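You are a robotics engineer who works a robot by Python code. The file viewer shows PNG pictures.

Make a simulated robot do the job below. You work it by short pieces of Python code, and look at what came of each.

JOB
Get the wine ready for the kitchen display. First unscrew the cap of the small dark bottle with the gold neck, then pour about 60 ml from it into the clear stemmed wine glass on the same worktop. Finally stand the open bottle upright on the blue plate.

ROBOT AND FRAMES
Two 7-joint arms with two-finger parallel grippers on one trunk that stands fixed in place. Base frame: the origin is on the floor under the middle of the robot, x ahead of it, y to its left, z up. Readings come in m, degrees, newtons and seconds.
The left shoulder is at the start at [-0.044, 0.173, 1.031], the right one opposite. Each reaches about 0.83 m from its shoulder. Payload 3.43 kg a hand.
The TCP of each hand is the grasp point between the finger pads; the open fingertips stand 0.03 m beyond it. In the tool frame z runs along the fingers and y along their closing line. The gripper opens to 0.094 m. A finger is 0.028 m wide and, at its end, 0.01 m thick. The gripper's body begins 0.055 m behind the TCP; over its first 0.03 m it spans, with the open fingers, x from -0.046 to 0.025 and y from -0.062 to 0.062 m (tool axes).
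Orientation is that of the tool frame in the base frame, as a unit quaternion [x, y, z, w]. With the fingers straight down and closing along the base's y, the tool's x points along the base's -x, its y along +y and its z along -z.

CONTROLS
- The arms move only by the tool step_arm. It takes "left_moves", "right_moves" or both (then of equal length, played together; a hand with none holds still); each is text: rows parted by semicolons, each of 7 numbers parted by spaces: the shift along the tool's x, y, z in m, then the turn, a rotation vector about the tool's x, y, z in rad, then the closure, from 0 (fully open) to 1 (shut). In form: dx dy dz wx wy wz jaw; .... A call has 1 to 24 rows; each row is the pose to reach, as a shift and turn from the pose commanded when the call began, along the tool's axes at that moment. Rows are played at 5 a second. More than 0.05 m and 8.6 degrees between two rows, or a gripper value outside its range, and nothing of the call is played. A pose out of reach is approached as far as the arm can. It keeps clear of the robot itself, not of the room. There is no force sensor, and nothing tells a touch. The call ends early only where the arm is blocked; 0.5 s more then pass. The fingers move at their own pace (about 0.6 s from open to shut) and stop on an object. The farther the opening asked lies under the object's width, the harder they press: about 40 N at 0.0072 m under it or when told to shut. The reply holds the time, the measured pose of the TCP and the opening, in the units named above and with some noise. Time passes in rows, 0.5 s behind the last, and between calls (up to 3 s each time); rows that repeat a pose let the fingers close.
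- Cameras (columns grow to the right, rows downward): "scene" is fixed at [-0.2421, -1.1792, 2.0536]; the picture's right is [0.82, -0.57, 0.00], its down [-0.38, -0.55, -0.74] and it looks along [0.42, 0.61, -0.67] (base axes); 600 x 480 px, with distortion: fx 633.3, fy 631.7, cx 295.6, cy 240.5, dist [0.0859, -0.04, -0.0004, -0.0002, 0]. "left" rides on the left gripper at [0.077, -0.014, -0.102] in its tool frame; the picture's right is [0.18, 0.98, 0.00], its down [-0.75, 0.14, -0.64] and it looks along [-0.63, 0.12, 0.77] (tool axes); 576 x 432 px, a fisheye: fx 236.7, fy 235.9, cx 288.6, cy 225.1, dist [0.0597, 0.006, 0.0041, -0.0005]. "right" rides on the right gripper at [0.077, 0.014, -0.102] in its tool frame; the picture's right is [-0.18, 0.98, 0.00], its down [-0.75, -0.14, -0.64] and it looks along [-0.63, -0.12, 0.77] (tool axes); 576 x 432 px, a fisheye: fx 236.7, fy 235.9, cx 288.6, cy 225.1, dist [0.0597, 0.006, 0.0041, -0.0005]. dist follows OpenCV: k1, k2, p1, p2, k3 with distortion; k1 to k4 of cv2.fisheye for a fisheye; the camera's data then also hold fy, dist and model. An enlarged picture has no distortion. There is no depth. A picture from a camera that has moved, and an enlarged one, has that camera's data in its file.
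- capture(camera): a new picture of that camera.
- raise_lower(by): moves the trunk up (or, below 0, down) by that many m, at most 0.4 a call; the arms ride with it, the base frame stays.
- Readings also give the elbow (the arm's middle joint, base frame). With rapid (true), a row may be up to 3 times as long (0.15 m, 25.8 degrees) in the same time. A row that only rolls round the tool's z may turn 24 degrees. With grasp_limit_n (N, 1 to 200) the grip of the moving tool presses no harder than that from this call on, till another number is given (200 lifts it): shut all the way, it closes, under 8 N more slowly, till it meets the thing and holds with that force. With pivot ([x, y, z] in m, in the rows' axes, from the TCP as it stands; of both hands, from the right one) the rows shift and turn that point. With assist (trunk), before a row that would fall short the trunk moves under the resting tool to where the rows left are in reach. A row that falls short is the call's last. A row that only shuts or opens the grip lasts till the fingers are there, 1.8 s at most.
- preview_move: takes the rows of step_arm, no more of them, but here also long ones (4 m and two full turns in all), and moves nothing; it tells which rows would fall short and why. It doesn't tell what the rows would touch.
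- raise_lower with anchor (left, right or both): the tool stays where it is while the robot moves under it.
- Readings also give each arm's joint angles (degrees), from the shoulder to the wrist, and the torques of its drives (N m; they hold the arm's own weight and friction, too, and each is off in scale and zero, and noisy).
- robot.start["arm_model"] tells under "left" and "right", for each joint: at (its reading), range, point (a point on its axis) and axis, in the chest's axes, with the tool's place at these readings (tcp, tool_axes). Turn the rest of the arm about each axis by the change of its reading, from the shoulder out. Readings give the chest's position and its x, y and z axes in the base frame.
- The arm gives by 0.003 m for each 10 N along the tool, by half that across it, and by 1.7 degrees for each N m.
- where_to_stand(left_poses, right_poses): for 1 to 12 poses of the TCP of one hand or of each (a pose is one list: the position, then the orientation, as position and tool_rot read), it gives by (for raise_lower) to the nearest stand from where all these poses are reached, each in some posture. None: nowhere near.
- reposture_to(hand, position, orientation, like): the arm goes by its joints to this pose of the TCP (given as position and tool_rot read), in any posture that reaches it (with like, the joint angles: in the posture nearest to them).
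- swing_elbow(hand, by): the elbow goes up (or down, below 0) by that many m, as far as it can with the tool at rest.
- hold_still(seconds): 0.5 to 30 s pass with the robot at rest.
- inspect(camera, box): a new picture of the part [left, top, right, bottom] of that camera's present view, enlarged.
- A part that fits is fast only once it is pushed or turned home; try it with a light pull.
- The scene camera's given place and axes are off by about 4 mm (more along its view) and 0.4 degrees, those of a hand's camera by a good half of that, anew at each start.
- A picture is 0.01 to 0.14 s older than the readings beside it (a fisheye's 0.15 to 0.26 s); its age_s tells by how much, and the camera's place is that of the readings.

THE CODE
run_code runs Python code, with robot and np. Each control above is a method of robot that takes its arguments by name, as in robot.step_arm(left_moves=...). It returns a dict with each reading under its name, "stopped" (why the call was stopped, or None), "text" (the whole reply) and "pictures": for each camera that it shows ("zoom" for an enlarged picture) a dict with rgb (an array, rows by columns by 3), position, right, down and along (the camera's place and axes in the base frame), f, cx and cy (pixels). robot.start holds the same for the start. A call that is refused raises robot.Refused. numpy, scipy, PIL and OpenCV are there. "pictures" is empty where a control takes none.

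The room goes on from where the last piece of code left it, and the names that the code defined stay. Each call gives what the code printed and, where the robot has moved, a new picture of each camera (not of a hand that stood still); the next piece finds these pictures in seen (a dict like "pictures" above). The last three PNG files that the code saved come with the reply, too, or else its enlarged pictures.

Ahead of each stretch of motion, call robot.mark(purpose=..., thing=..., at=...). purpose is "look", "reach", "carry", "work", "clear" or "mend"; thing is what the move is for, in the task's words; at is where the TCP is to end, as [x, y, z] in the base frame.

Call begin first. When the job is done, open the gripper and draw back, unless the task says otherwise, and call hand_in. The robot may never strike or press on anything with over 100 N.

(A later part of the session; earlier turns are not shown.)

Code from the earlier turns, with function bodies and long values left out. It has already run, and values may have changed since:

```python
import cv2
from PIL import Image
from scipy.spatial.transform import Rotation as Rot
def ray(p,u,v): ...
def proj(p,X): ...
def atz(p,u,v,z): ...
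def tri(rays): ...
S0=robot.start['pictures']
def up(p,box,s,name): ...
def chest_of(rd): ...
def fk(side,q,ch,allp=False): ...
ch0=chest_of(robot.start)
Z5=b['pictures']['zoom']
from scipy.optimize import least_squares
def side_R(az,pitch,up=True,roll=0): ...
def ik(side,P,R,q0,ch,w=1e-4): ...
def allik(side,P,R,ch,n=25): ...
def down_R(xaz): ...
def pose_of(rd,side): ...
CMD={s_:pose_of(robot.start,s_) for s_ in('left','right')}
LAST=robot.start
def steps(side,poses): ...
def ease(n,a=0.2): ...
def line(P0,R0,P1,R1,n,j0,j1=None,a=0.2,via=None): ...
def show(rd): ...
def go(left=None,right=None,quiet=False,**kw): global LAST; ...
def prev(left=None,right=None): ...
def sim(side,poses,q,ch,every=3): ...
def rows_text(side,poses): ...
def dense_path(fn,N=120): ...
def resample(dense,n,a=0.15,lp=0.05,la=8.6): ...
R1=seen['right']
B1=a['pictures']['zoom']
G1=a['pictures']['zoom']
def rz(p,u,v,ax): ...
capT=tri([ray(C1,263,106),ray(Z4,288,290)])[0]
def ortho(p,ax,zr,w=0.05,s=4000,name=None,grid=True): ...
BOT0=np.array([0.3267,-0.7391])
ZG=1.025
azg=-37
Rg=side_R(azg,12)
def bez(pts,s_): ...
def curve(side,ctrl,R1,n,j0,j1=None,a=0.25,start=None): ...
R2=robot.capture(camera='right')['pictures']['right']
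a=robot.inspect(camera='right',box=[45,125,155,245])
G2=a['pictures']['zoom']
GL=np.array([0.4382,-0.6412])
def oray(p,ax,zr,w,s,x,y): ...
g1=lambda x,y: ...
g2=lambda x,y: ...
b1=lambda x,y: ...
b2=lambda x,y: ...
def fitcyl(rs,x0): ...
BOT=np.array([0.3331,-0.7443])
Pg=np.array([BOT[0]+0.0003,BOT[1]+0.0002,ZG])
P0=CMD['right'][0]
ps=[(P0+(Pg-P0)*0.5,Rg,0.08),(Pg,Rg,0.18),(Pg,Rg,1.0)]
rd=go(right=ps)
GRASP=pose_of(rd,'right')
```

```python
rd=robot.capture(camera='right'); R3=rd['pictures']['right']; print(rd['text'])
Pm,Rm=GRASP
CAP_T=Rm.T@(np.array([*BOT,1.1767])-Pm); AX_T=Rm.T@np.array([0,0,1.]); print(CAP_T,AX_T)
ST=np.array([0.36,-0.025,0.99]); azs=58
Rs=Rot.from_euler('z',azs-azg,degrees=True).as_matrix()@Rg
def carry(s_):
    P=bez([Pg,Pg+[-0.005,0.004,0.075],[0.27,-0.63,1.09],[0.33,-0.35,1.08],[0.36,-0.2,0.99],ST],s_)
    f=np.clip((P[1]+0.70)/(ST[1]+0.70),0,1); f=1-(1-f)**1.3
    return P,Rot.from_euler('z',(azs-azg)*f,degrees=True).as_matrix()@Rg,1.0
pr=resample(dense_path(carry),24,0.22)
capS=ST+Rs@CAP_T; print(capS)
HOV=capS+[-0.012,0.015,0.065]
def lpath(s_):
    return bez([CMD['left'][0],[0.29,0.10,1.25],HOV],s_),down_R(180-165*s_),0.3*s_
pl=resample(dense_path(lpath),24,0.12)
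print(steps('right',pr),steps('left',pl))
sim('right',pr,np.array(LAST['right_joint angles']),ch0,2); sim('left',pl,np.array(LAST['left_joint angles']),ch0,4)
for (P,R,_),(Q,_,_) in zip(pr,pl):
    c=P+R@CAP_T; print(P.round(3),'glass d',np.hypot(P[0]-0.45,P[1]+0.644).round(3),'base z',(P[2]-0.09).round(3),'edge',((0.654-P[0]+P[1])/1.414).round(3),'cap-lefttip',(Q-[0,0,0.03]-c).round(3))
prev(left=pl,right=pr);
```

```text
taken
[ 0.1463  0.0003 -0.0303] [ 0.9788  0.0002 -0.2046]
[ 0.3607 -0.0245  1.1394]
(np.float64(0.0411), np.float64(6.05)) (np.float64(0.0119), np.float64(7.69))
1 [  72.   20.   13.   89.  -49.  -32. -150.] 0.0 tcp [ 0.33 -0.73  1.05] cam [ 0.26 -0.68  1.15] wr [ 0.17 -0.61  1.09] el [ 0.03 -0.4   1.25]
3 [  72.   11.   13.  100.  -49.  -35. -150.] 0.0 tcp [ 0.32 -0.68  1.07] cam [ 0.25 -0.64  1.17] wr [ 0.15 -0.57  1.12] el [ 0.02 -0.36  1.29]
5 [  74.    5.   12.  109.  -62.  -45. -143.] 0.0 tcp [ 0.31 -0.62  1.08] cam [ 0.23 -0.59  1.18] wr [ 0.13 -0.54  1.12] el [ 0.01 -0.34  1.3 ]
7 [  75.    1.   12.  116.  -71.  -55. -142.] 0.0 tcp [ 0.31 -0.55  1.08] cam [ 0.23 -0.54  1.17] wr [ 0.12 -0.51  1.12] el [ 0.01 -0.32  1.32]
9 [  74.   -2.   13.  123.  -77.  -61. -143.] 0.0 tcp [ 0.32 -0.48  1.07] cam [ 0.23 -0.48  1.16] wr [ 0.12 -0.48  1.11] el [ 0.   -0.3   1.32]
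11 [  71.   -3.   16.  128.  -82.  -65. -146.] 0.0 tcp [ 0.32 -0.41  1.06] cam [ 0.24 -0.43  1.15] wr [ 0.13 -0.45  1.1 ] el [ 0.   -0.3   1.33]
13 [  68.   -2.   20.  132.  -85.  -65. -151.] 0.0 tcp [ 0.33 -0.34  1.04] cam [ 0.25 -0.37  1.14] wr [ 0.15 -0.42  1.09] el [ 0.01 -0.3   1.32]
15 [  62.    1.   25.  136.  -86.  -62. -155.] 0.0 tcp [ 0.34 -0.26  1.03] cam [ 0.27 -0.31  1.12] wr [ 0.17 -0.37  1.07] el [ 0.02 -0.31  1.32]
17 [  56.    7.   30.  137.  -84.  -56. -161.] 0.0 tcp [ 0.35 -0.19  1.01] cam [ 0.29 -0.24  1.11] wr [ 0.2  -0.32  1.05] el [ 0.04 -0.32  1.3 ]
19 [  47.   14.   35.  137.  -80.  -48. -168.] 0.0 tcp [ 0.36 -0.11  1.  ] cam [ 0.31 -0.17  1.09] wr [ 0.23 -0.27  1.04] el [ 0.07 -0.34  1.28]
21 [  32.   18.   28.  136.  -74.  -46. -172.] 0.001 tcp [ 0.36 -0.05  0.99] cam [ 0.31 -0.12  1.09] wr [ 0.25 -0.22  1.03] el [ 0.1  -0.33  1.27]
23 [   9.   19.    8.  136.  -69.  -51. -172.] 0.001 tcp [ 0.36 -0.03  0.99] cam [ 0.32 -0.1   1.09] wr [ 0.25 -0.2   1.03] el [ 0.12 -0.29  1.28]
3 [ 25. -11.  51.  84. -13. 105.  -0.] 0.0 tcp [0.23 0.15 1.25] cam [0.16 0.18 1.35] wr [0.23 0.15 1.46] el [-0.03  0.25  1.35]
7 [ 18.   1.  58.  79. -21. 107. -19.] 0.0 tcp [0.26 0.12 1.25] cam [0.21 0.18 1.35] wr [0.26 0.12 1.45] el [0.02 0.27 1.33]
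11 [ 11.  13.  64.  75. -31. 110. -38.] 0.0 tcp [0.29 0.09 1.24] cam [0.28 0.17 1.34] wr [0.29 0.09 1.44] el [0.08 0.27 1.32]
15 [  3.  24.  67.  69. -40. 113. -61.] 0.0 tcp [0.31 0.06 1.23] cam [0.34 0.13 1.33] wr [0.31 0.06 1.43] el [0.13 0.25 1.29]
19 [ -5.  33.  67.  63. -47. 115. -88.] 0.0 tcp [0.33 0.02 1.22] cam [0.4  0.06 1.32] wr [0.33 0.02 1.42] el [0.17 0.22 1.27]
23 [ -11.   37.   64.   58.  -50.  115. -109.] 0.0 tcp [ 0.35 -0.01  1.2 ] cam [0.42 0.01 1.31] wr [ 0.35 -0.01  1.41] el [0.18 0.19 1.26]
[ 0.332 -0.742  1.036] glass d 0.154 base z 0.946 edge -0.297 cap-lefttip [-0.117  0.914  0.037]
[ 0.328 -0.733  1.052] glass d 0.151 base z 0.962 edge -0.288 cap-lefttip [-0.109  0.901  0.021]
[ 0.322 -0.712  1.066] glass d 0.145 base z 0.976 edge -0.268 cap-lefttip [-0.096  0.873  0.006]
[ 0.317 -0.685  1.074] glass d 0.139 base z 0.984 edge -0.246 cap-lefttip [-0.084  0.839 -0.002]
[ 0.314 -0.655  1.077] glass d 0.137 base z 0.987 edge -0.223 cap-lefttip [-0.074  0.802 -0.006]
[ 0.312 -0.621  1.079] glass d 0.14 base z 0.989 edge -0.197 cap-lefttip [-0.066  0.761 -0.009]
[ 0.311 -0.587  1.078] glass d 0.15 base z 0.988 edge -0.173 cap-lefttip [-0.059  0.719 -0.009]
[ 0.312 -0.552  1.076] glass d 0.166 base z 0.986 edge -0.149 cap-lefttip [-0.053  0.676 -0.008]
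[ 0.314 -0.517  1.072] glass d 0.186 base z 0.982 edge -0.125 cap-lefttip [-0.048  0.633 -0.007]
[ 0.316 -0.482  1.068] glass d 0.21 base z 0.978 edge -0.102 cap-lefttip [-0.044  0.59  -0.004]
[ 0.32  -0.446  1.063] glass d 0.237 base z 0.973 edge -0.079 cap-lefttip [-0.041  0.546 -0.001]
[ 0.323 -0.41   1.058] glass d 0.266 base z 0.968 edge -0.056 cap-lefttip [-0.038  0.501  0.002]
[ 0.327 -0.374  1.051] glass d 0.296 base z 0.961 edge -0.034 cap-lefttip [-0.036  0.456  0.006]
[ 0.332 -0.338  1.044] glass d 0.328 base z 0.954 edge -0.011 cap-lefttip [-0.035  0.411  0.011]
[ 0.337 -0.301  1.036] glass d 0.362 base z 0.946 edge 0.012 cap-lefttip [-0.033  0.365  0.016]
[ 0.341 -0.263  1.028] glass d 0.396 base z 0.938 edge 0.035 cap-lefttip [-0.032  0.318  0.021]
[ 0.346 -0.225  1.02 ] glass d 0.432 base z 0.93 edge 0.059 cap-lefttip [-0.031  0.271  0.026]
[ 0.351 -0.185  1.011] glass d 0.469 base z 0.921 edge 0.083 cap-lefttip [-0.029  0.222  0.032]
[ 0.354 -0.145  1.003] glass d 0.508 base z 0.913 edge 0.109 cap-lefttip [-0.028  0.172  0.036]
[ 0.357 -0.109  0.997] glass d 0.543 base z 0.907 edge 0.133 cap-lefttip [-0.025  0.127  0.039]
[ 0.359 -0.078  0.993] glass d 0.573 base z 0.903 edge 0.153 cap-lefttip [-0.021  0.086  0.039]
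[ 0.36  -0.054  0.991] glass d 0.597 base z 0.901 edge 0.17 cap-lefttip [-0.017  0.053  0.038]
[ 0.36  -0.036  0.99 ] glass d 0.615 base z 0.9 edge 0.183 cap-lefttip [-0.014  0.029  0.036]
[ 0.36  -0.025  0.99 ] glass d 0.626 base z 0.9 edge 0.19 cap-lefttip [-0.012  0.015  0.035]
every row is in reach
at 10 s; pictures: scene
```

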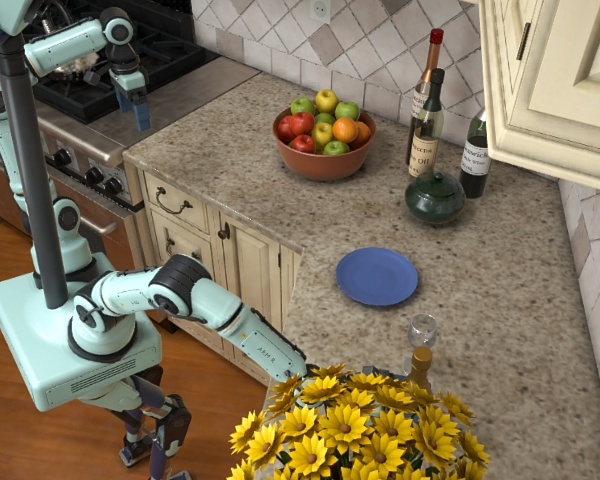

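```python
ST=np.array([0.365,-0.03,0.995]); azs=70
Rs=Rot.from_euler('z',azs-azg,degrees=True).as_matrix()@Rg
def carry(s_):
    P=bez([Pg,Pg+[-0.005,0.004,0.075],[0.27,-0.63,1.075],[0.34,-0.30,1.11],[0.36,-0.17,1.06],[0.365,-0.12,0.995],ST],s_)
    f=np.clip((P[1]+0.70)/(ST[1]+0.70),0,1); f=1-(1-f)**1.3
    return P,Rot.from_euler('z',(azs-azg)*f,degrees=True).as_matrix()@Rg,1.0
pr=resample(dense_path(carry),24,0.22)
capS=ST+Rs@CAP_T; print(capS)
HOV=capS+[-0.012,0.015,0.06]
def lpath(s_):
    return bez([CMD['left'][0],[0.29,0.10,1.25],HOV],s_),down_R(180-180*s_),0.3*s_
pl=resample(dense_path(lpath),24,0.12)
print(steps('right',pr),steps('left',pl))
sim('right',pr,np.array(LAST['right_joint angles']),ch0,4); sim('left',pl,np.array(LAST['left_joint angles']),ch0,8)
for (P,R,_),(Q,_,_) in list(zip(pr,pl))[::2]+[(pr[-1],pl[-1])]:
    c=P+R@CAP_T; print(P.round(3),'glass d',np.hypot(P[0]-0.45,P[1]+0.644).round(3),'base z',(P[2]-0.09).round(3),'edge',((0.654-P[0]+P[1])/1.414).round(3),'cap-lefttip',(Q-[0,0,0.03]-c).round(3))
prev(left=pl,right=pr);
```

```text
[ 0.3655 -0.0293  1.1444]
(np.float64(0.0418), np.float64(6.69)) (np.float64(0.0124), np.float64(8.39))
3 [  72.   11.   13.  100.  -51.  -36. -149.] 0.0 tcp [ 0.32 -0.68  1.07] cam [ 0.25 -0.64  1.17] wr [ 0.15 -0.57  1.11] el [ 0.02 -0.36  1.29]
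7 [  75.    2.   12.  113.  -76.  -57. -138.] 0.0 tcp [ 0.32 -0.55  1.08] cam [ 0.23 -0.54  1.18] wr [ 0.12 -0.53  1.12] el [ 0.01 -0.32  1.31]
11 [  72.   -2.   16.  122.  -90.  -68. -139.] 0.0 tcp [ 0.33 -0.41  1.08] cam [ 0.25 -0.44  1.17] wr [ 0.14 -0.48  1.12] el [ 0.   -0.3   1.33]
15 [  63.   -0.   25.  127.  -98.  -67. -143.] 0.0 tcp [ 0.34 -0.27  1.06] cam [ 0.28 -0.32  1.16] wr [ 0.2 -0.4  1.1] el [ 0.02 -0.3   1.32]
19 [  47.   15.   35.  128. -101.  -52. -150.] 0.0 tcp [ 0.36 -0.11  1.01] cam [ 0.32 -0.19  1.11] wr [ 0.27 -0.29  1.06] el [ 0.08 -0.34  1.28]
23 [  37.   25.   38.  126.  -98.  -42. -155.] 0.0 tcp [ 0.37 -0.03  1.  ] cam [ 0.34 -0.11  1.09] wr [ 0.3  -0.22  1.04] el [ 0.12 -0.34  1.25]
7 [ 18.   1.  58.  79. -22. 107. -23.] 0.0 tcp [0.26 0.12 1.25] cam [0.22 0.19 1.35] wr [0.26 0.12 1.45] el [0.02 0.27 1.33]
15 [  2.  25.  67.  69. -41. 113. -71.] 0.0 tcp [0.31 0.05 1.23] cam [0.36 0.12 1.33] wr [0.31 0.05 1.43] el [0.13 0.25 1.29]
23 [ -14.   38.   61.   56.  -50.  115. -125.] 0.0 tcp [ 0.35 -0.01  1.2 ] cam [ 0.43 -0.01  1.31] wr [ 0.35 -0.01  1.41] el [0.18 0.18 1.26]
[ 0.332 -0.742  1.037] glass d 0.153 base z 0.947 edge -0.297 cap-lefttip [-0.117  0.914  0.037]
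[ 0.322 -0.707  1.065] glass d 0.143 base z 0.975 edge -0.265 cap-lefttip [-0.096  0.869  0.007]
[ 0.316 -0.653  1.076] glass d 0.135 base z 0.986 edge -0.223 cap-lefttip [-0.076  0.8   -0.005]
[ 0.314 -0.586  1.081] glass d 0.147 base z 0.991 edge -0.174 cap-lefttip [-0.062  0.717 -0.012]
[ 0.317 -0.518  1.082] glass d 0.183 base z 0.992 edge -0.128 cap-lefttip [-0.051  0.633 -0.017]
[ 0.322 -0.448  1.08 ] glass d 0.234 base z 0.99 edge -0.082 cap-lefttip [-0.043  0.546 -0.018]
[ 0.33  -0.377  1.075] glass d 0.293 base z 0.985 edge -0.037 cap-lefttip [-0.037  0.457 -0.018]
[ 0.339 -0.303  1.066] glass d 0.359 base z 0.976 edge 0.009 cap-lefttip [-0.033  0.365 -0.014]
[ 0.349 -0.227  1.052] glass d 0.429 base z 0.962 edge 0.055 cap-lefttip [-0.031  0.271 -0.005]
[ 0.358 -0.149  1.028] glass d 0.503 base z 0.938 edge 0.104 cap-lefttip [-0.028  0.173  0.012]
[ 0.364 -0.084  1.004] glass d 0.566 base z 0.914 edge 0.146 cap-lefttip [-0.021  0.088  0.028]
[ 0.365 -0.041  0.995] glass d 0.609 base z 0.905 edge 0.175 cap-lefttip [-0.014  0.029  0.031]
[ 0.365 -0.03   0.995] glass d 0.62 base z 0.905 edge 0.183 cap-lefttip [-0.012  0.015  0.03 ]
every row is in reach
at 10 s; pictures: scene
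```

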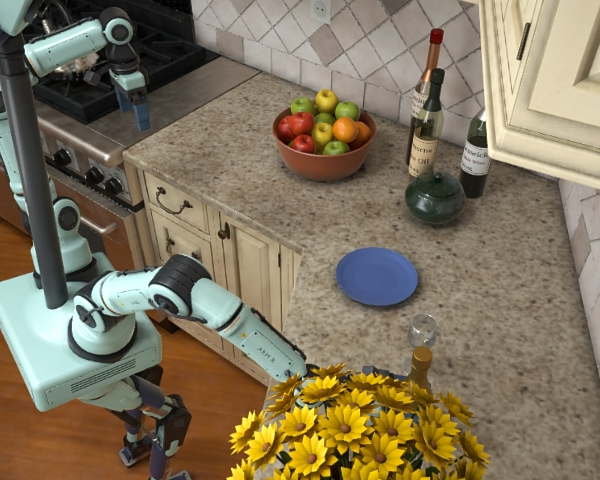

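```python
robot.mark(purpose='carry',thing='small dark bottle, to the left hand for unscrewing the cap',at=ST.tolist())
rd=go(left=pl,right=pr)
```

```text
left err [ 0.0006 -0.0011  0.0006] 0.16
right err [ 0.0001 -0.0016 -0.0004] 0.26
clock: 15.0
left_position: [0.3541, -0.0154, 1.205]
left_tool_rot: [1.0, -0.001, 0.0, 0.001]
left_opening: 0.0659
left_joint angles: [-16.4, 35.0, 52.7, 56.3, -45.0, 112.2, -127.7]
left_joint torques: [-4.82, -12.98, 3.71, -3.91, 0.01, 0.05, -0.01]
left_elbow: [0.1733, 0.1811, 1.2735]
right_position: [0.3651, -0.0316, 0.9946]
right_tool_rot: [0.635, 0.447, 0.515, -0.362]
right_opening: 0.0667
right_joint angles: [40.0, 26.3, 41.2, 126.1, -99.5, -40.9, -154.3]
right_joint torques: [-4.67, -12.78, 6.38, -4.02, 0.69, -2.22, -0.07]
right_elbow: [0.1242, -0.3531, 1.2411]
left joints allow a turn about the tool's z of: [40.0, -320.0]
right joints allow a turn about the tool's z of: [320.0, -70.0]
trunk travel left (down, up): [-0.305, 0.03]
chest position: [-0.0748, 0.0007, 1.0346]
chest axes: [[0.9932, 0.0, -0.1166], [0.0, 1.0, 0.0001], [0.1166, 0.0, 0.9932]]
at 15 s; pictures: scene, right, left
```

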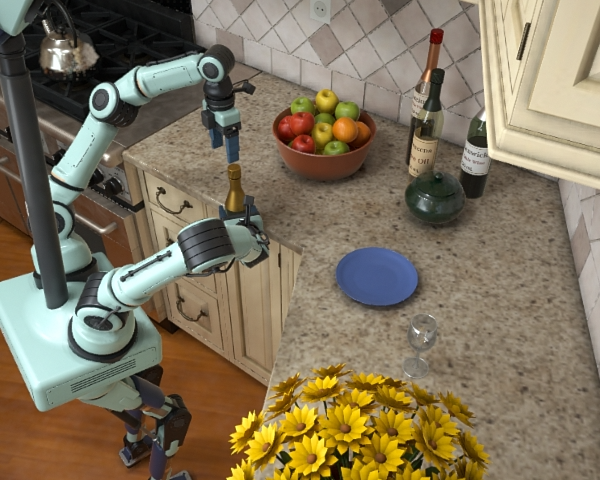

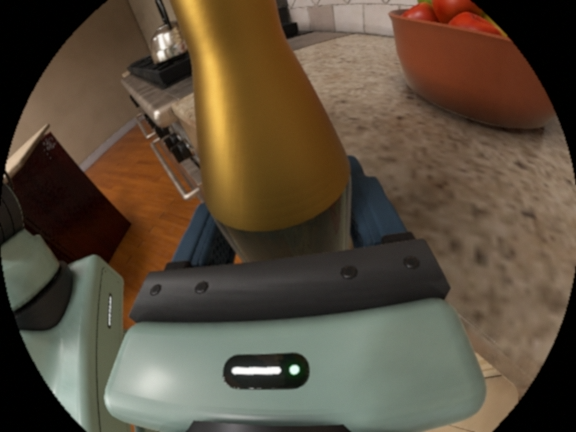

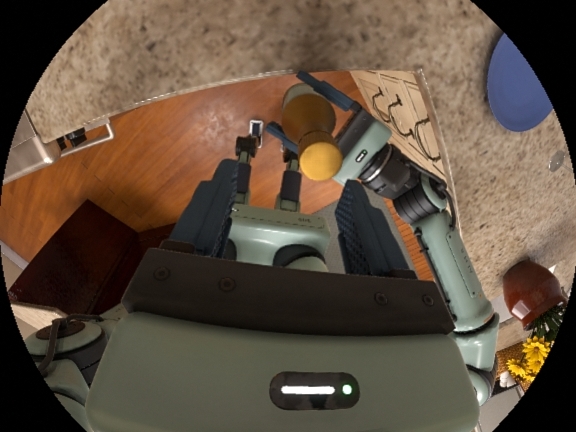

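```python
L1=seen['left']
a=robot.inspect(camera='scene',box=[380,305,465,385]); SG0=a['pictures']['zoom']
a=robot.inspect(camera='left',box=[255,70,375,190]); LC=a['pictures']['zoom']
a=robot.inspect(camera='scene',box=[195,125,285,215]); SC=a['pictures']['zoom']
Pm,Rm=pose_of(LAST,'right'); capP=Pm+Rm@CAP_T; print(capP, proj(LC,capP), proj(SC,capP),Rm@AX_T)
```

```text
[ 0.3655 -0.031   1.144 ] [[256.3544 436.4822]] [[271.4834 216.9258]] [0.0003 0.0023 1.    ]
at 15 s; pictures: 039_zoom.png, 040_zoom.png, 041_zoom.png
```

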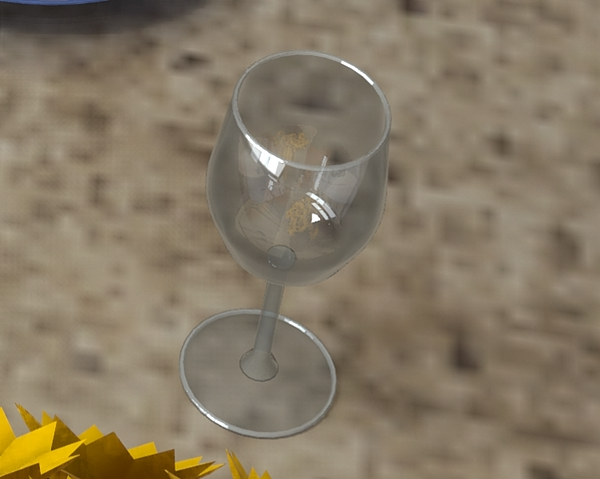

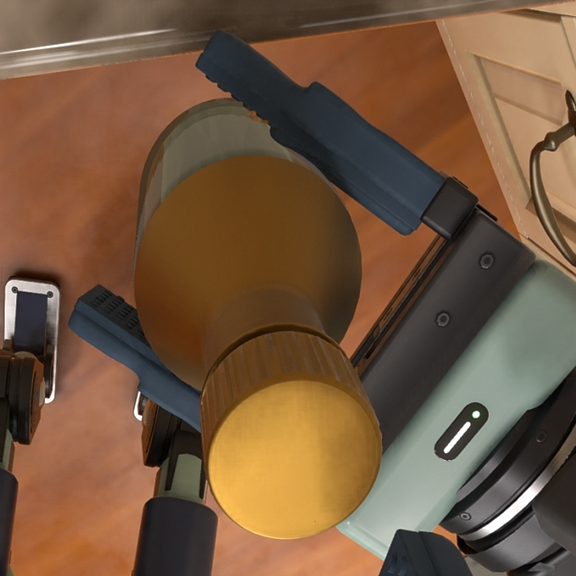

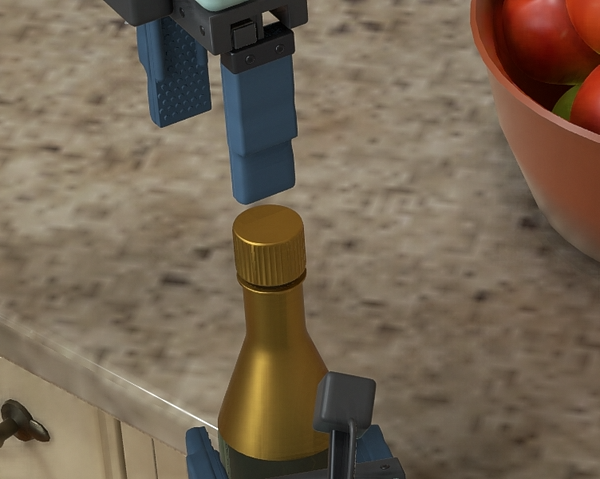

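```python
def mark(p,pts,name,s=1,col=(255,0,0)):
    im=np.ascontiguousarray(cv2.resize(p['rgb'],None,fx=s,fy=s,interpolation=cv2.INTER_CUBIC))
    for u,v in proj(p,np.array(pts)):
        if np.isfinite(u) and abs(u)<5000 and abs(v)<5000: cv2.circle(im,(int(round((u+.5)*s-.5)),int(round((v+.5)*s-.5))),2,col,-1)
    Image.fromarray(im).save(name)
def tips(rd,side):
    P,R=pose_of(rd,side); w=rd[side+'_opening']/2
    return [P+R@[x,sg*(w+dy),0.03] for x in(-0.014,0.014) for sg in(-1,1) for dy in(0,0.01)]
a=robot.inspect(camera='left',box=[200,120,390,260]); LF=a['pictures']['zoom']
circ=lambda c,r,n=16:[np.array(c)+r*np.array([np.cos(t),np.sin(t),0]) for t in np.linspace(0,2*np.pi,n,endpoint=False)]
pts=tips(LAST,'left')+tips(LAST,'right')+circ(capP,0.0165)
mark(LF,pts,'a.png',2); mark(LC,pts,'b.png',1); mark(SC,pts,'c.png',2)
print(LC['f'],atz(LC,294,458,1.144),tri([ray(LC,294,458),ray(SC,269,225)]))
```

```text
916.9 [ 0.3627 -0.039   1.144 ] (array([ 0.3617, -0.0381,  1.1446]), [0.0015, 0.0015])
at 15 s; pictures: a.png, b.png, c.png
```

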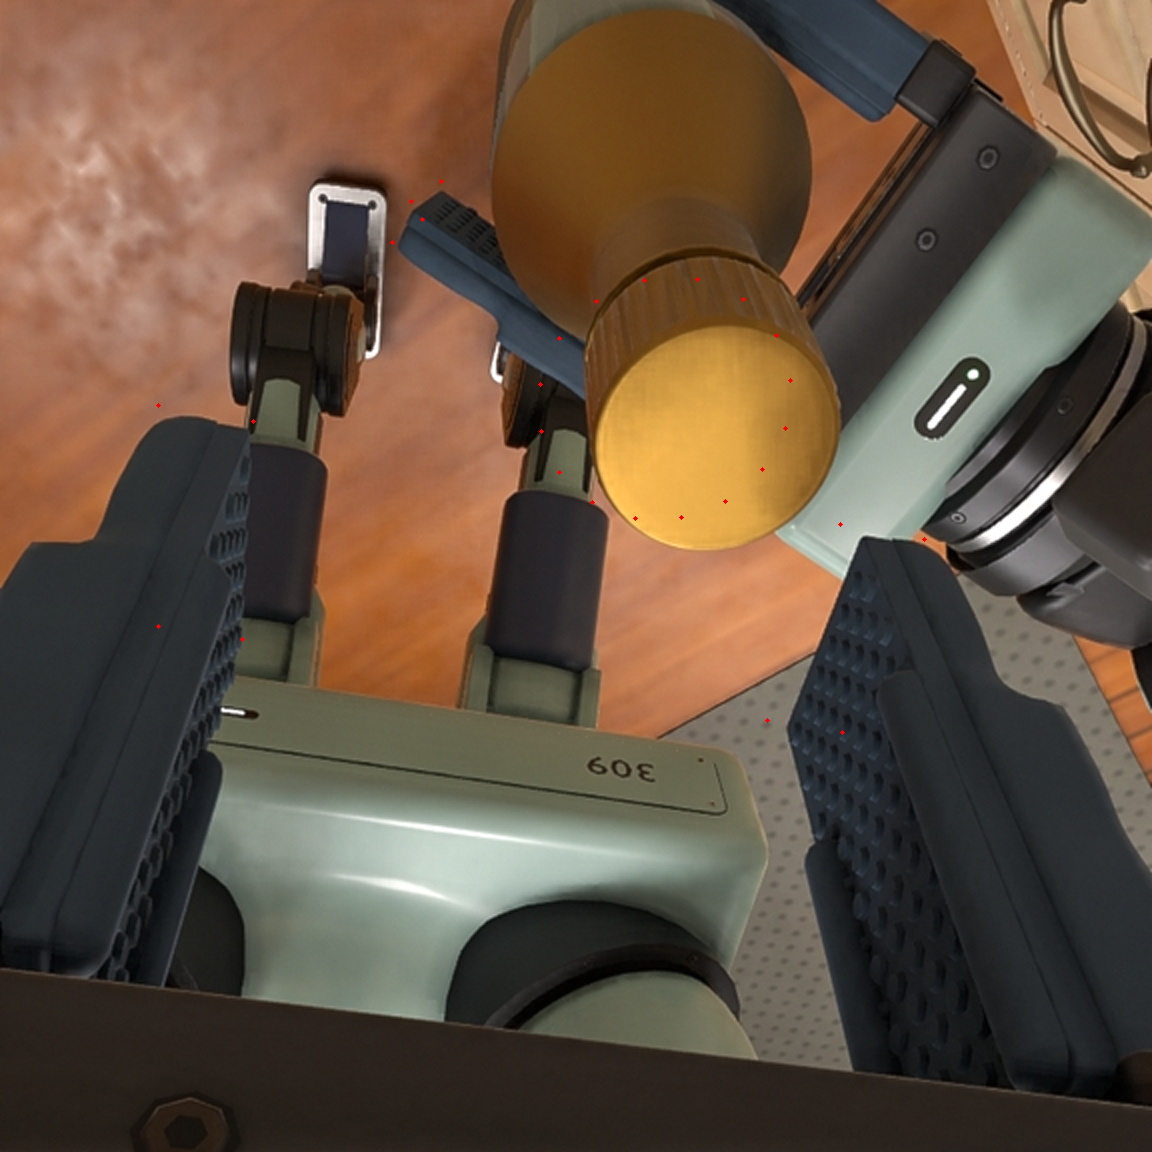

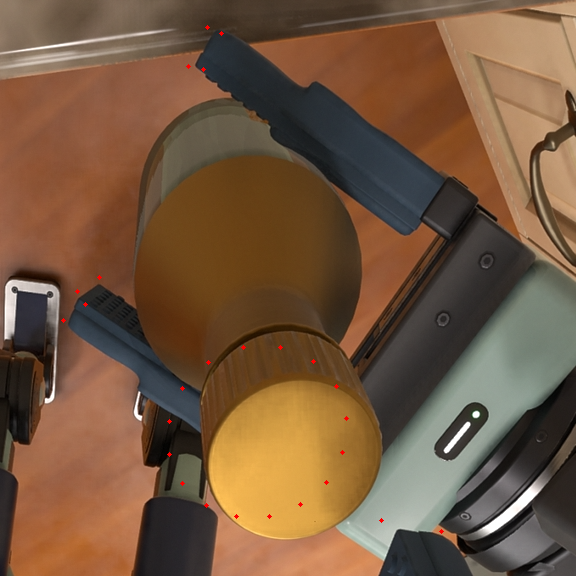

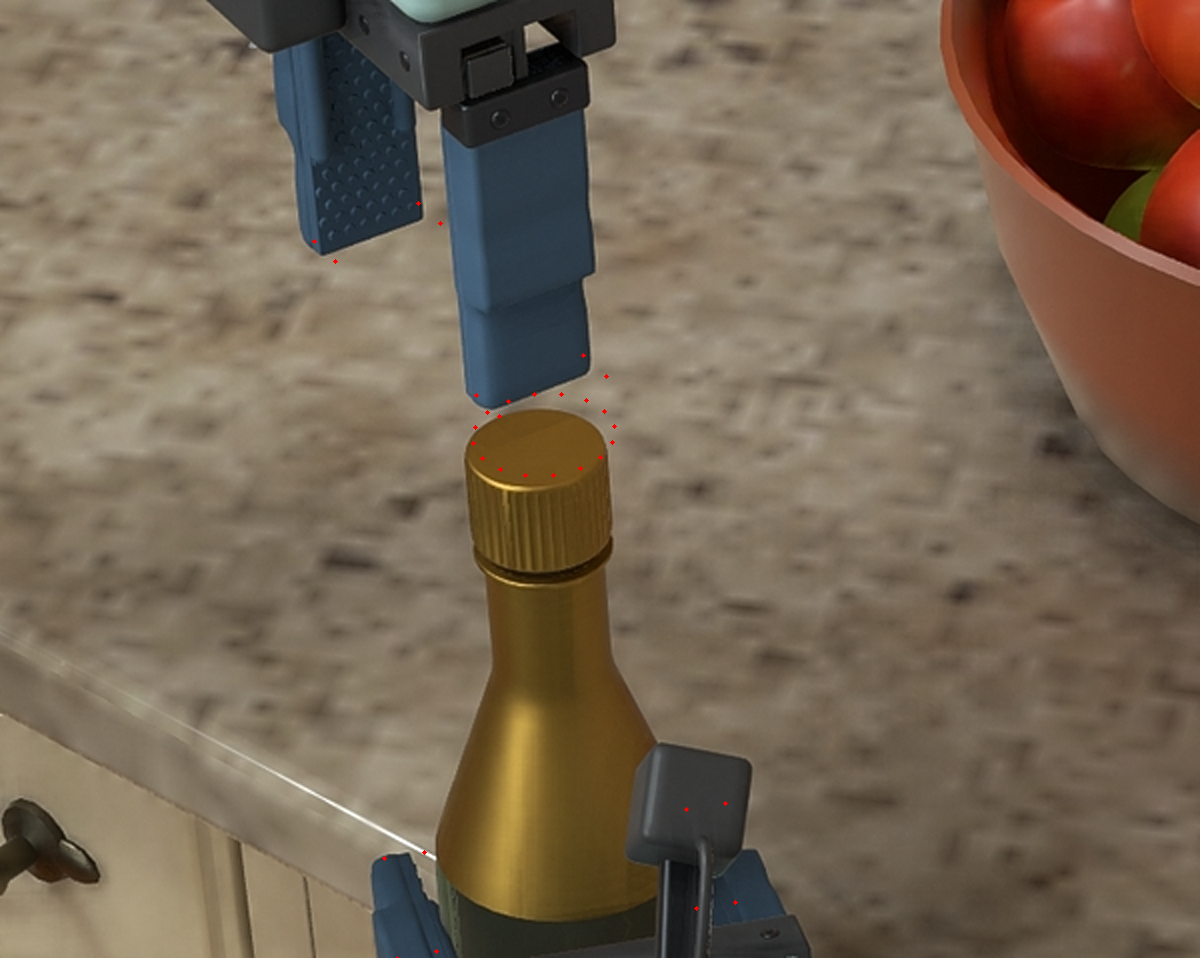

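```python
def fitcirc(p,pts,z):
    X=np.array([atz(p,u,v,z)[:2] for u,v in pts])
    s_=least_squares(lambda x:np.hypot(X[:,0]-x[0],X[:,1]-x[1])-x[2],[*X.mean(0),0.02]); return s_.x,np.abs(s_.fun).max().round(4)
print('gold edge',fitcirc(LC,[(135,275),(361,262),(262,155),(180,185),(330,185),(150,340)],1.027))
print('cap top',fitcirc(LC,[(208,458),(381,455),(300,379),(290,538),(232,404),(357,512)],1.1435))
print('TCP',pose_of(LAST,'right')[0])
# bottle in the right camera: silhouette rays -> axis in the tool frame
a=robot.capture(camera='right'); R4=a['pictures']['right']
ortho(R4,Pm[:2],(0.97,1.10),0.06,5000,'a.png'); ortho(R3,GRASP[0][:2],(0.97+0.0327,1.10+0.0327),0.06,5000,'b.png');
```

```text
gold edge (array([ 0.3622, -0.0388,  0.0322]), np.float64(0.0003))
cap top (array([ 0.3615, -0.0394,  0.0163]), np.float64(0.0004))
TCP [ 0.3651 -0.0316  0.9946]
at 15 s; pictures: a.png, b.png
```

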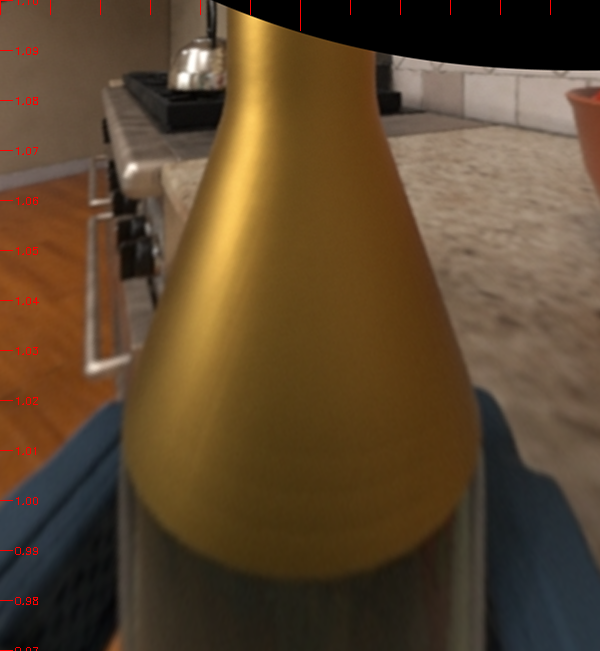

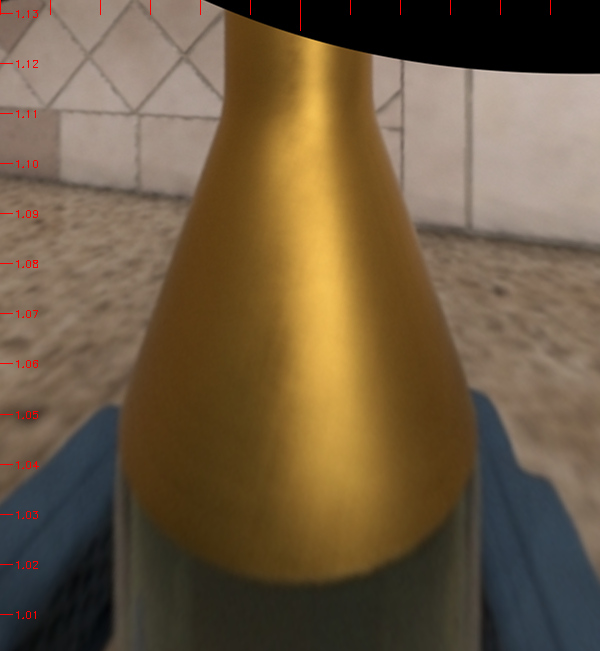

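```python
PC=np.array([0.3624,-0.0380,1.1542])
pl=curve('left',[PC+[0,0,0.045],PC+[0,0,0.025],PC],down_R(-34),8,0.3,0.42,a=0.3)
print(steps('left',pl)); rd=prev(left=pl)
if 'every row' in rd['text']:
    robot.mark(purpose='reach',thing='cap of the small dark bottle',at=PC.tolist())
    rd=go(left=pl)
    a=robot.inspect(camera='left',box=[220,150,370,290]); LF=a['pictures']['zoom']
    a=robot.inspect(camera='scene',box=[195,130,275,210]); SC=a['pictures']['zoom']
```

```text
(np.float64(0.0109), np.float64(5.72))
every row is in reach
left err [ 0.0005 -0.0013 -0.001 ] 0.14
clock: 17.2
left_position: [0.3629, -0.0393, 1.1532]
left_tool_rot: [0.956, -0.293, 0.0, 0.001]
left_opening: 0.0547
left_joint angles: [-12.5, 39.3, 57.0, 63.8, -48.1, 105.8, -156.3]
left_joint torques: [-5.2, -13.66, 4.15, -3.92, -0.08, 0.04, -0.03]
left_elbow: [0.1897, 0.1832, 1.2491]
right_position: [0.365, -0.0315, 0.9947]
right_tool_rot: [0.635, 0.448, 0.515, -0.363]
right_opening: 0.0667
right_joint angles: [40.0, 26.3, 41.2, 126.1, -99.5, -40.9, -154.3]
right_joint torques: [-4.84, -12.85, 6.52, -3.99, 0.77, -2.12, -0.08]
right_elbow: [0.1257, -0.3518, 1.2431]
left joints allow a turn about the tool's z of: [20.0, -350.0]
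trunk travel left (down, up): [-0.305, 0.03]
chest position: [-0.0749, 0.0008, 1.0346]
chest axes: [[0.9932, 0.0, -0.1166], [0.0, 1.0, -0.0001], [0.1166, 0.0001, 0.9932]]
at 17 s; pictures: scene, left, 046_zoom.png, 047_zoom.png
```

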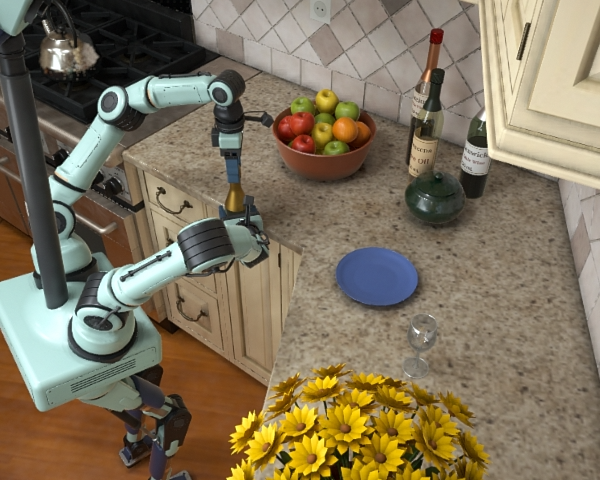

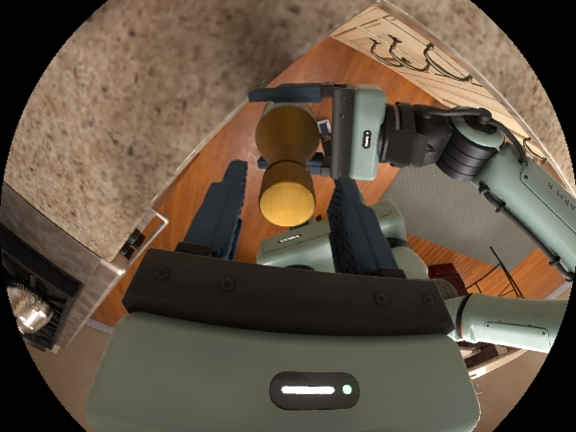

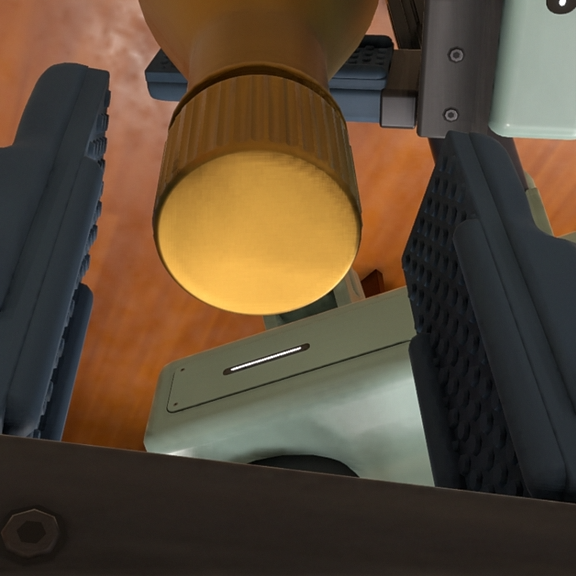

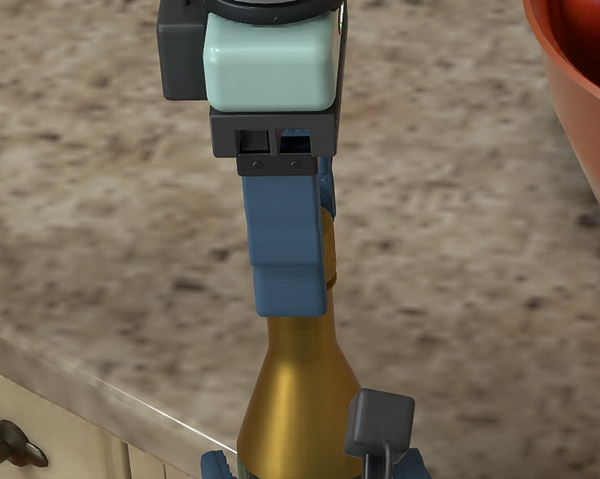

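```python
Pl,Rl=pose_of(LAST,'left')
for uv in [(108,70),(447,131),(402,260)]:
    print(Rl.T@(atz(LF,*uv,Pl[2]-0.03)-Pl))
for z in (1.142,1.144,1.146):
    c,e=fitcirc(LF,[(154,225),(361,235),(260,150),(255,315),(185,175),(335,285)],z); print(z,c,e,Rl.T@(np.array([c[0],c[1],z])-Pl))
for z in (1.1215,):
    c,e=fitcirc(LF,[(168,125),(195,88),(255,73),(315,90),(345,125)],z); print(z,c,e,Rl.T@(np.array([c[0],c[1],z])-Pl))
```

```text
[ 0.0125 -0.0274  0.03  ]
[0.0122 0.031  0.0301]
[-0.016   0.0313  0.0301]
1.142 [ 0.36   -0.0381  0.0165] 0.0004 [-0.0031  0.0006  0.0112]
1.144 [ 0.3613 -0.0386  0.0162] 0.0003 [-0.0017  0.0003  0.0092]
1.146 [ 0.3626 -0.0392  0.0159] 0.0003 [-0.0003  0.0001  0.0072]
1.1215 [ 0.3623 -0.0387  0.0171] 0.0004 [-0.0008 -0.0002  0.0317]
at 17 s; pictures: none, as the robot has not moved
```

```python
PC=np.array([0.3633,-0.0370,1.1545])
robot.mark(purpose='reach',thing='cap of the small dark bottle',at=PC.tolist())
rd=go(left=[(PC,down_R(-34),0.52),(PC,down_R(-34),1.0)],quiet=True); show(rd)
a=robot.inspect(camera='left',box=[220,130,370,280]); LA=a['pictures']['zoom']
ang=np.r_[4,10,19,32,50,np.arange(72,300,22),306,317,322]; print(ang)
ang=np.array([4,10,19,32,50,71,93,115,137,159,181,203,225,247,269,289,305,316,322.])
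pl=[(PC+[0,0,0.0025*t/322],down_R(-34+t),1.0) for t in ang]
rd=prev(left=pl)
robot.mark(purpose='work',thing='unscrew the cap',at=pl[-1][0].tolist())
if 0.028<LAST['left_opening']<0.037 and 'every row' in rd['text']:
    try: rd=go(left=pl)
    except robot.Refused as e:
        print('refused',e); pl=[(PC,R,j) for _,R,j in pl]; rd=go(left=pl)
    a=robot.inspect(camera='left',box=[220,130,370,280]); LB=a['pictures']['zoom']
    a=robot.inspect(camera='scene',box=[195,130,275,210]); SC=a['pictures']['zoom']
```

```text
clock 18.3 | stopped None | left_position [0.3648, -0.0382, 1.1536] | left_opening 0.0315 | left_joint angles [-12.3, 39.2, 57.0, 63.8, -48.1, 105.8, -156.5] | left_joint torques [-4.7, -13.86, 4.22, -3.79, -0.07, 0.06, 0.02] | left_elbow [0.1912, 0.1841, 1.2545] | right_position [0.3651, -0.0316, 0.9946] | right_opening 0.0667 | right_joint angles [39.9, 26.3, 41.2, 126.1, -99.5, -40.8, -154.2] | right_joint torques [-4.85, -12.83, 6.28, -4.04, 0.66, -2.12, -0.01] | right_elbow [0.1257, -0.3518, 1.2431] | chest position [-0.0748, 0.0007, 1.0346] | 
[  4  10  19  32  50  72  94 116 138 160 182 204 226 248 270 292 306 317
 322]
every row is in reach
left err [ 0.0004 -0.0008 -0.0008] 0.14
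clock: 22.6
left_position: [0.3637, -0.0378, 1.1562]
left_tool_rot: [0.81, -0.587, 0.0, 0.0]
left_opening: 0.0313
left_joint angles: [-43.4, 30.0, -2.8, 63.3, -18.2, 94.7, 147.6]
left_joint torques: [-4.09, -11.42, 1.33, -5.95, 0.08, 0.0, 0.05]
left_elbow: [0.1309, 0.1404, 1.3023]
right_position: [0.3649, -0.0313, 0.9945]
right_tool_rot: [0.637, 0.444, 0.516, -0.36]
right_opening: 0.0667
right_joint angles: [40.1, 26.3, 41.3, 126.5, -98.6, -40.6, -155.1]
right_joint torques: [-4.96, -13.19, 6.48, -4.08, 0.67, -2.12, -0.02]
right_elbow: [0.1257, -0.3518, 1.2431]
left joints allow a turn about the tool's z of: [340.0, -30.0]
trunk travel left (down, up): [-0.305, 0.03]
chest position: [-0.0724, 0.0001, 1.0353]
chest axes: [[0.9932, 0.0, -0.1161], [0.0, 1.0, 0.0001], [0.1161, -0.0001, 0.9932]]
at 23 s; pictures: scene, left, 050_zoom.png, 053_zoom.png, 054_zoom.png
```

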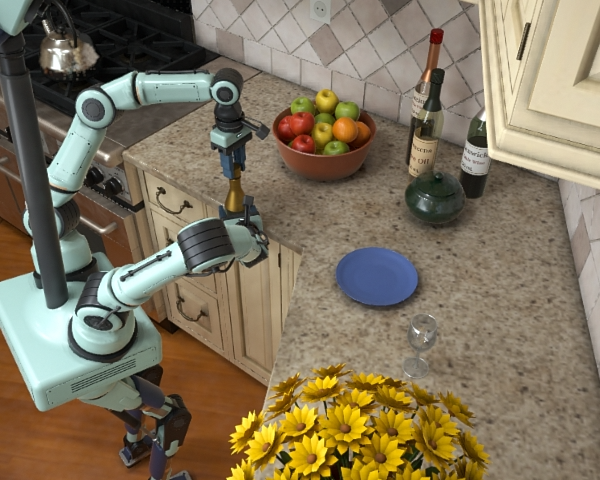

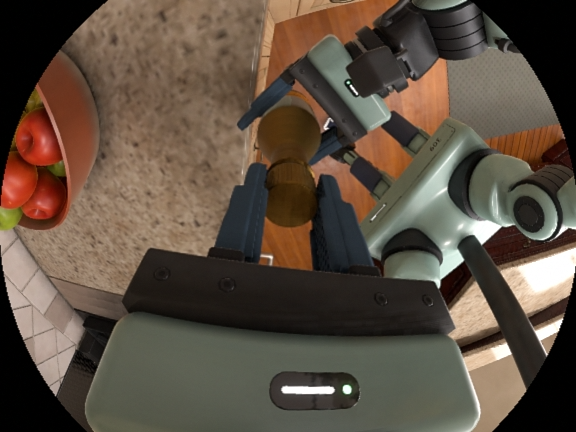

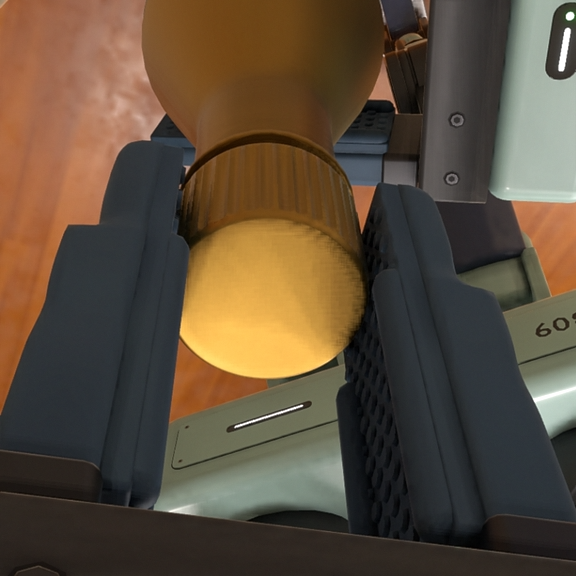

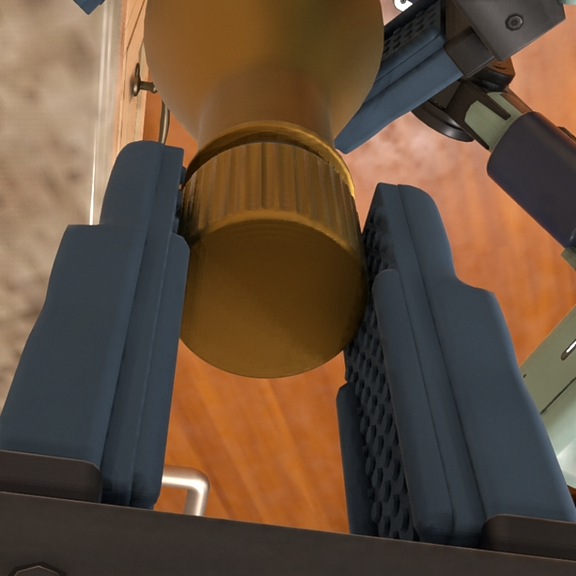

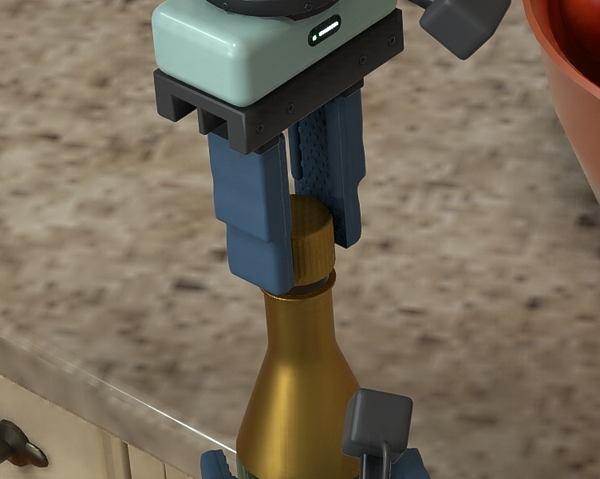

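```python
pl=[(PC+[0,0,0.0025+dz],down_R(-34+322+da),1.0) for dz,da in[(0.0008,6),(0.002,13),(0.0035,18),(0.0045,20)]]
rd=prev(left=pl)
robot.mark(purpose='work',thing='unscrew the cap',at=pl[-1][0].tolist())
if 'every row' in rd['text']:
    rd=go(left=pl)
    a=robot.inspect(camera='left',box=[220,130,370,280]); LB=a['pictures']['zoom']
    a=robot.inspect(camera='scene',box=[195,130,275,210]); SC=a['pictures']['zoom']
```

```text
every row is in reach
left err [-0.0002 -0.0013 -0.0008] 0.05
clock: 23.9
left_position: [0.3631, -0.0383, 1.1607]
left_tool_rot: [0.899, -0.439, 0.0, 0.0]
left_opening: 0.0313
left_joint angles: [-45.7, 30.3, -6.6, 62.1, -16.3, 95.3, 166.2]
left_joint torques: [-4.5, -11.91, 1.32, -5.79, 0.06, -0.06, 0.03]
left_elbow: [0.1281, 0.1341, 1.3072]
right_position: [0.3649, -0.0313, 0.9945]
right_tool_rot: [0.637, 0.444, 0.516, -0.36]
right_opening: 0.0667
right_joint angles: [40.1, 26.3, 41.3, 126.5, -98.6, -40.6, -155.0]
right_joint torques: [-4.72, -12.84, 6.45, -3.98, 0.7, -2.14, -0.06]
right_elbow: [0.1257, -0.3518, 1.2431]
left joints allow a turn about the tool's z of: [360.0, -10.0]
trunk travel left (down, up): [-0.305, 0.03]
chest position: [-0.0724, 0.0001, 1.0353]
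chest axes: [[0.9932, 0.0, -0.1161], [0.0, 1.0, 0.0], [0.1161, 0.0, 0.9932]]
at 24 s; pictures: scene, left, 058_zoom.png, 059_zoom.png
```

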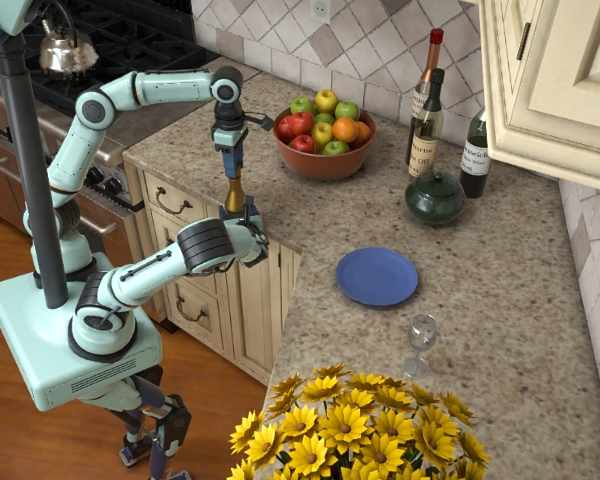

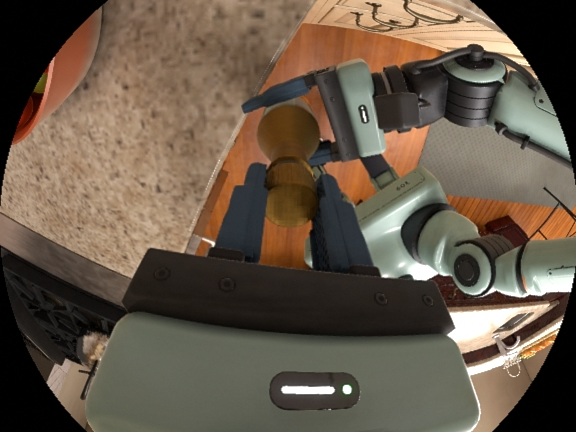

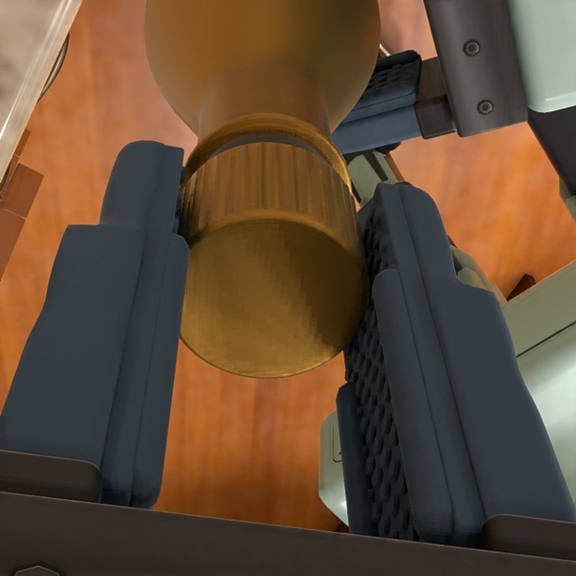

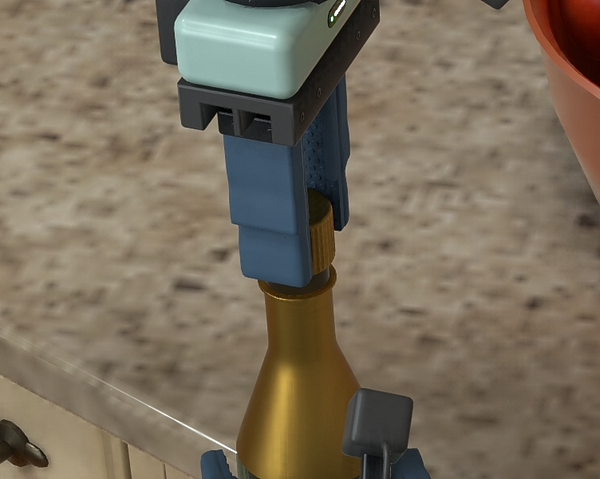

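```python
L2=seen['left']
def plane(p,x0,x1,y0,y1,z,s=1000):
    xs=np.arange(x1,x0,-1/s); ys=np.arange(y1,y0,-1/s); Y,X=np.meshgrid(ys,xs)
    uv=proj(p,np.stack([X,Y,np.full_like(X,z)],-1).reshape(-1,3)).reshape(*X.shape,2).astype(np.float32)
    return cv2.remap(np.ascontiguousarray(p['rgb']),uv[...,0],uv[...,1],cv2.INTER_CUBIC)
def hp(im):
    g=cv2.cvtColor(im,cv2.COLOR_RGB2GRAY).astype(np.float32); g=cv2.GaussianBlur(g,(0,0),2)-cv2.GaussianBlur(g,(0,0),10); return g
def sweep(p,q,box,zs=np.arange(0.92,0.961,0.002)):
    out=[]
    for z in zs:
        A=hp(plane(p,*box,z)); B=hp(plane(q,*box,z)); m=10
        res=cv2.matchTemplate(A,B[m:-m,m:-m],cv2.TM_CCOEFF_NORMED); k=np.unravel_index(res.argmax(),res.shape)
        out.append((res[m,m],z,res.max(),k[0]-m,k[1]-m))
    return [np.round(v,3) for v in max(out)]
SS=robot.inspect(camera='scene',box=[130,70,400,290])['pictures']['zoom']
box=(0.48,0.58,0.02,0.2)
print(sweep(S0['left'],L1,box),sweep(S0['left'],L2,box),sweep(L1,L2,(0.48,0.60,-0.1,0.1)))
print(sweep(S0['right'],R1,(0.2,0.3,-0.65,-0.55)),sweep(S0['right'],L1,(0.35,0.45,-0.45,-0.35)),sweep(R4,L1,(0.48,0.6,-0.1,0.05)))
Image.fromarray(np.hstack([plane(p,0.4,0.9,-0.25,0.35,0.94,700) for p in (S0['left'],L1,SS)])).save('a.png')
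print('bowl',atz(S0['scene'],324,130,1.05),atz(S0['scene'],324,181,0.94),atz(S0['scene'],272,130,1.05))
```

```text
[np.float32(0.056), np.float64(0.92), np.float32(0.163), np.int64(7), np.int64(4)] [np.float32(0.869), np.float64(0.944), np.float32(0.876), np.int64(0), np.int64(-1)] [np.float32(0.082), np.float64(0.956), np.float32(0.09), np.int64(2), np.int64(-2)]
[np.float32(0.085), np.float64(0.946), np.float32(0.139), np.int64(6), np.int64(7)] [np.float32(0.797), np.float64(0.938), np.float32(0.928), np.int64(2), np.int64(-2)] [np.float32(0.163), np.float64(0.946), np.float32(0.163), np.int64(0), np.int64(0)]
bowl [0.7365 0.0955 1.05  ] [0.6787 0.0115 0.94  ] [0.6107 0.1821 1.05  ]
at 24 s; pictures: a.png
```

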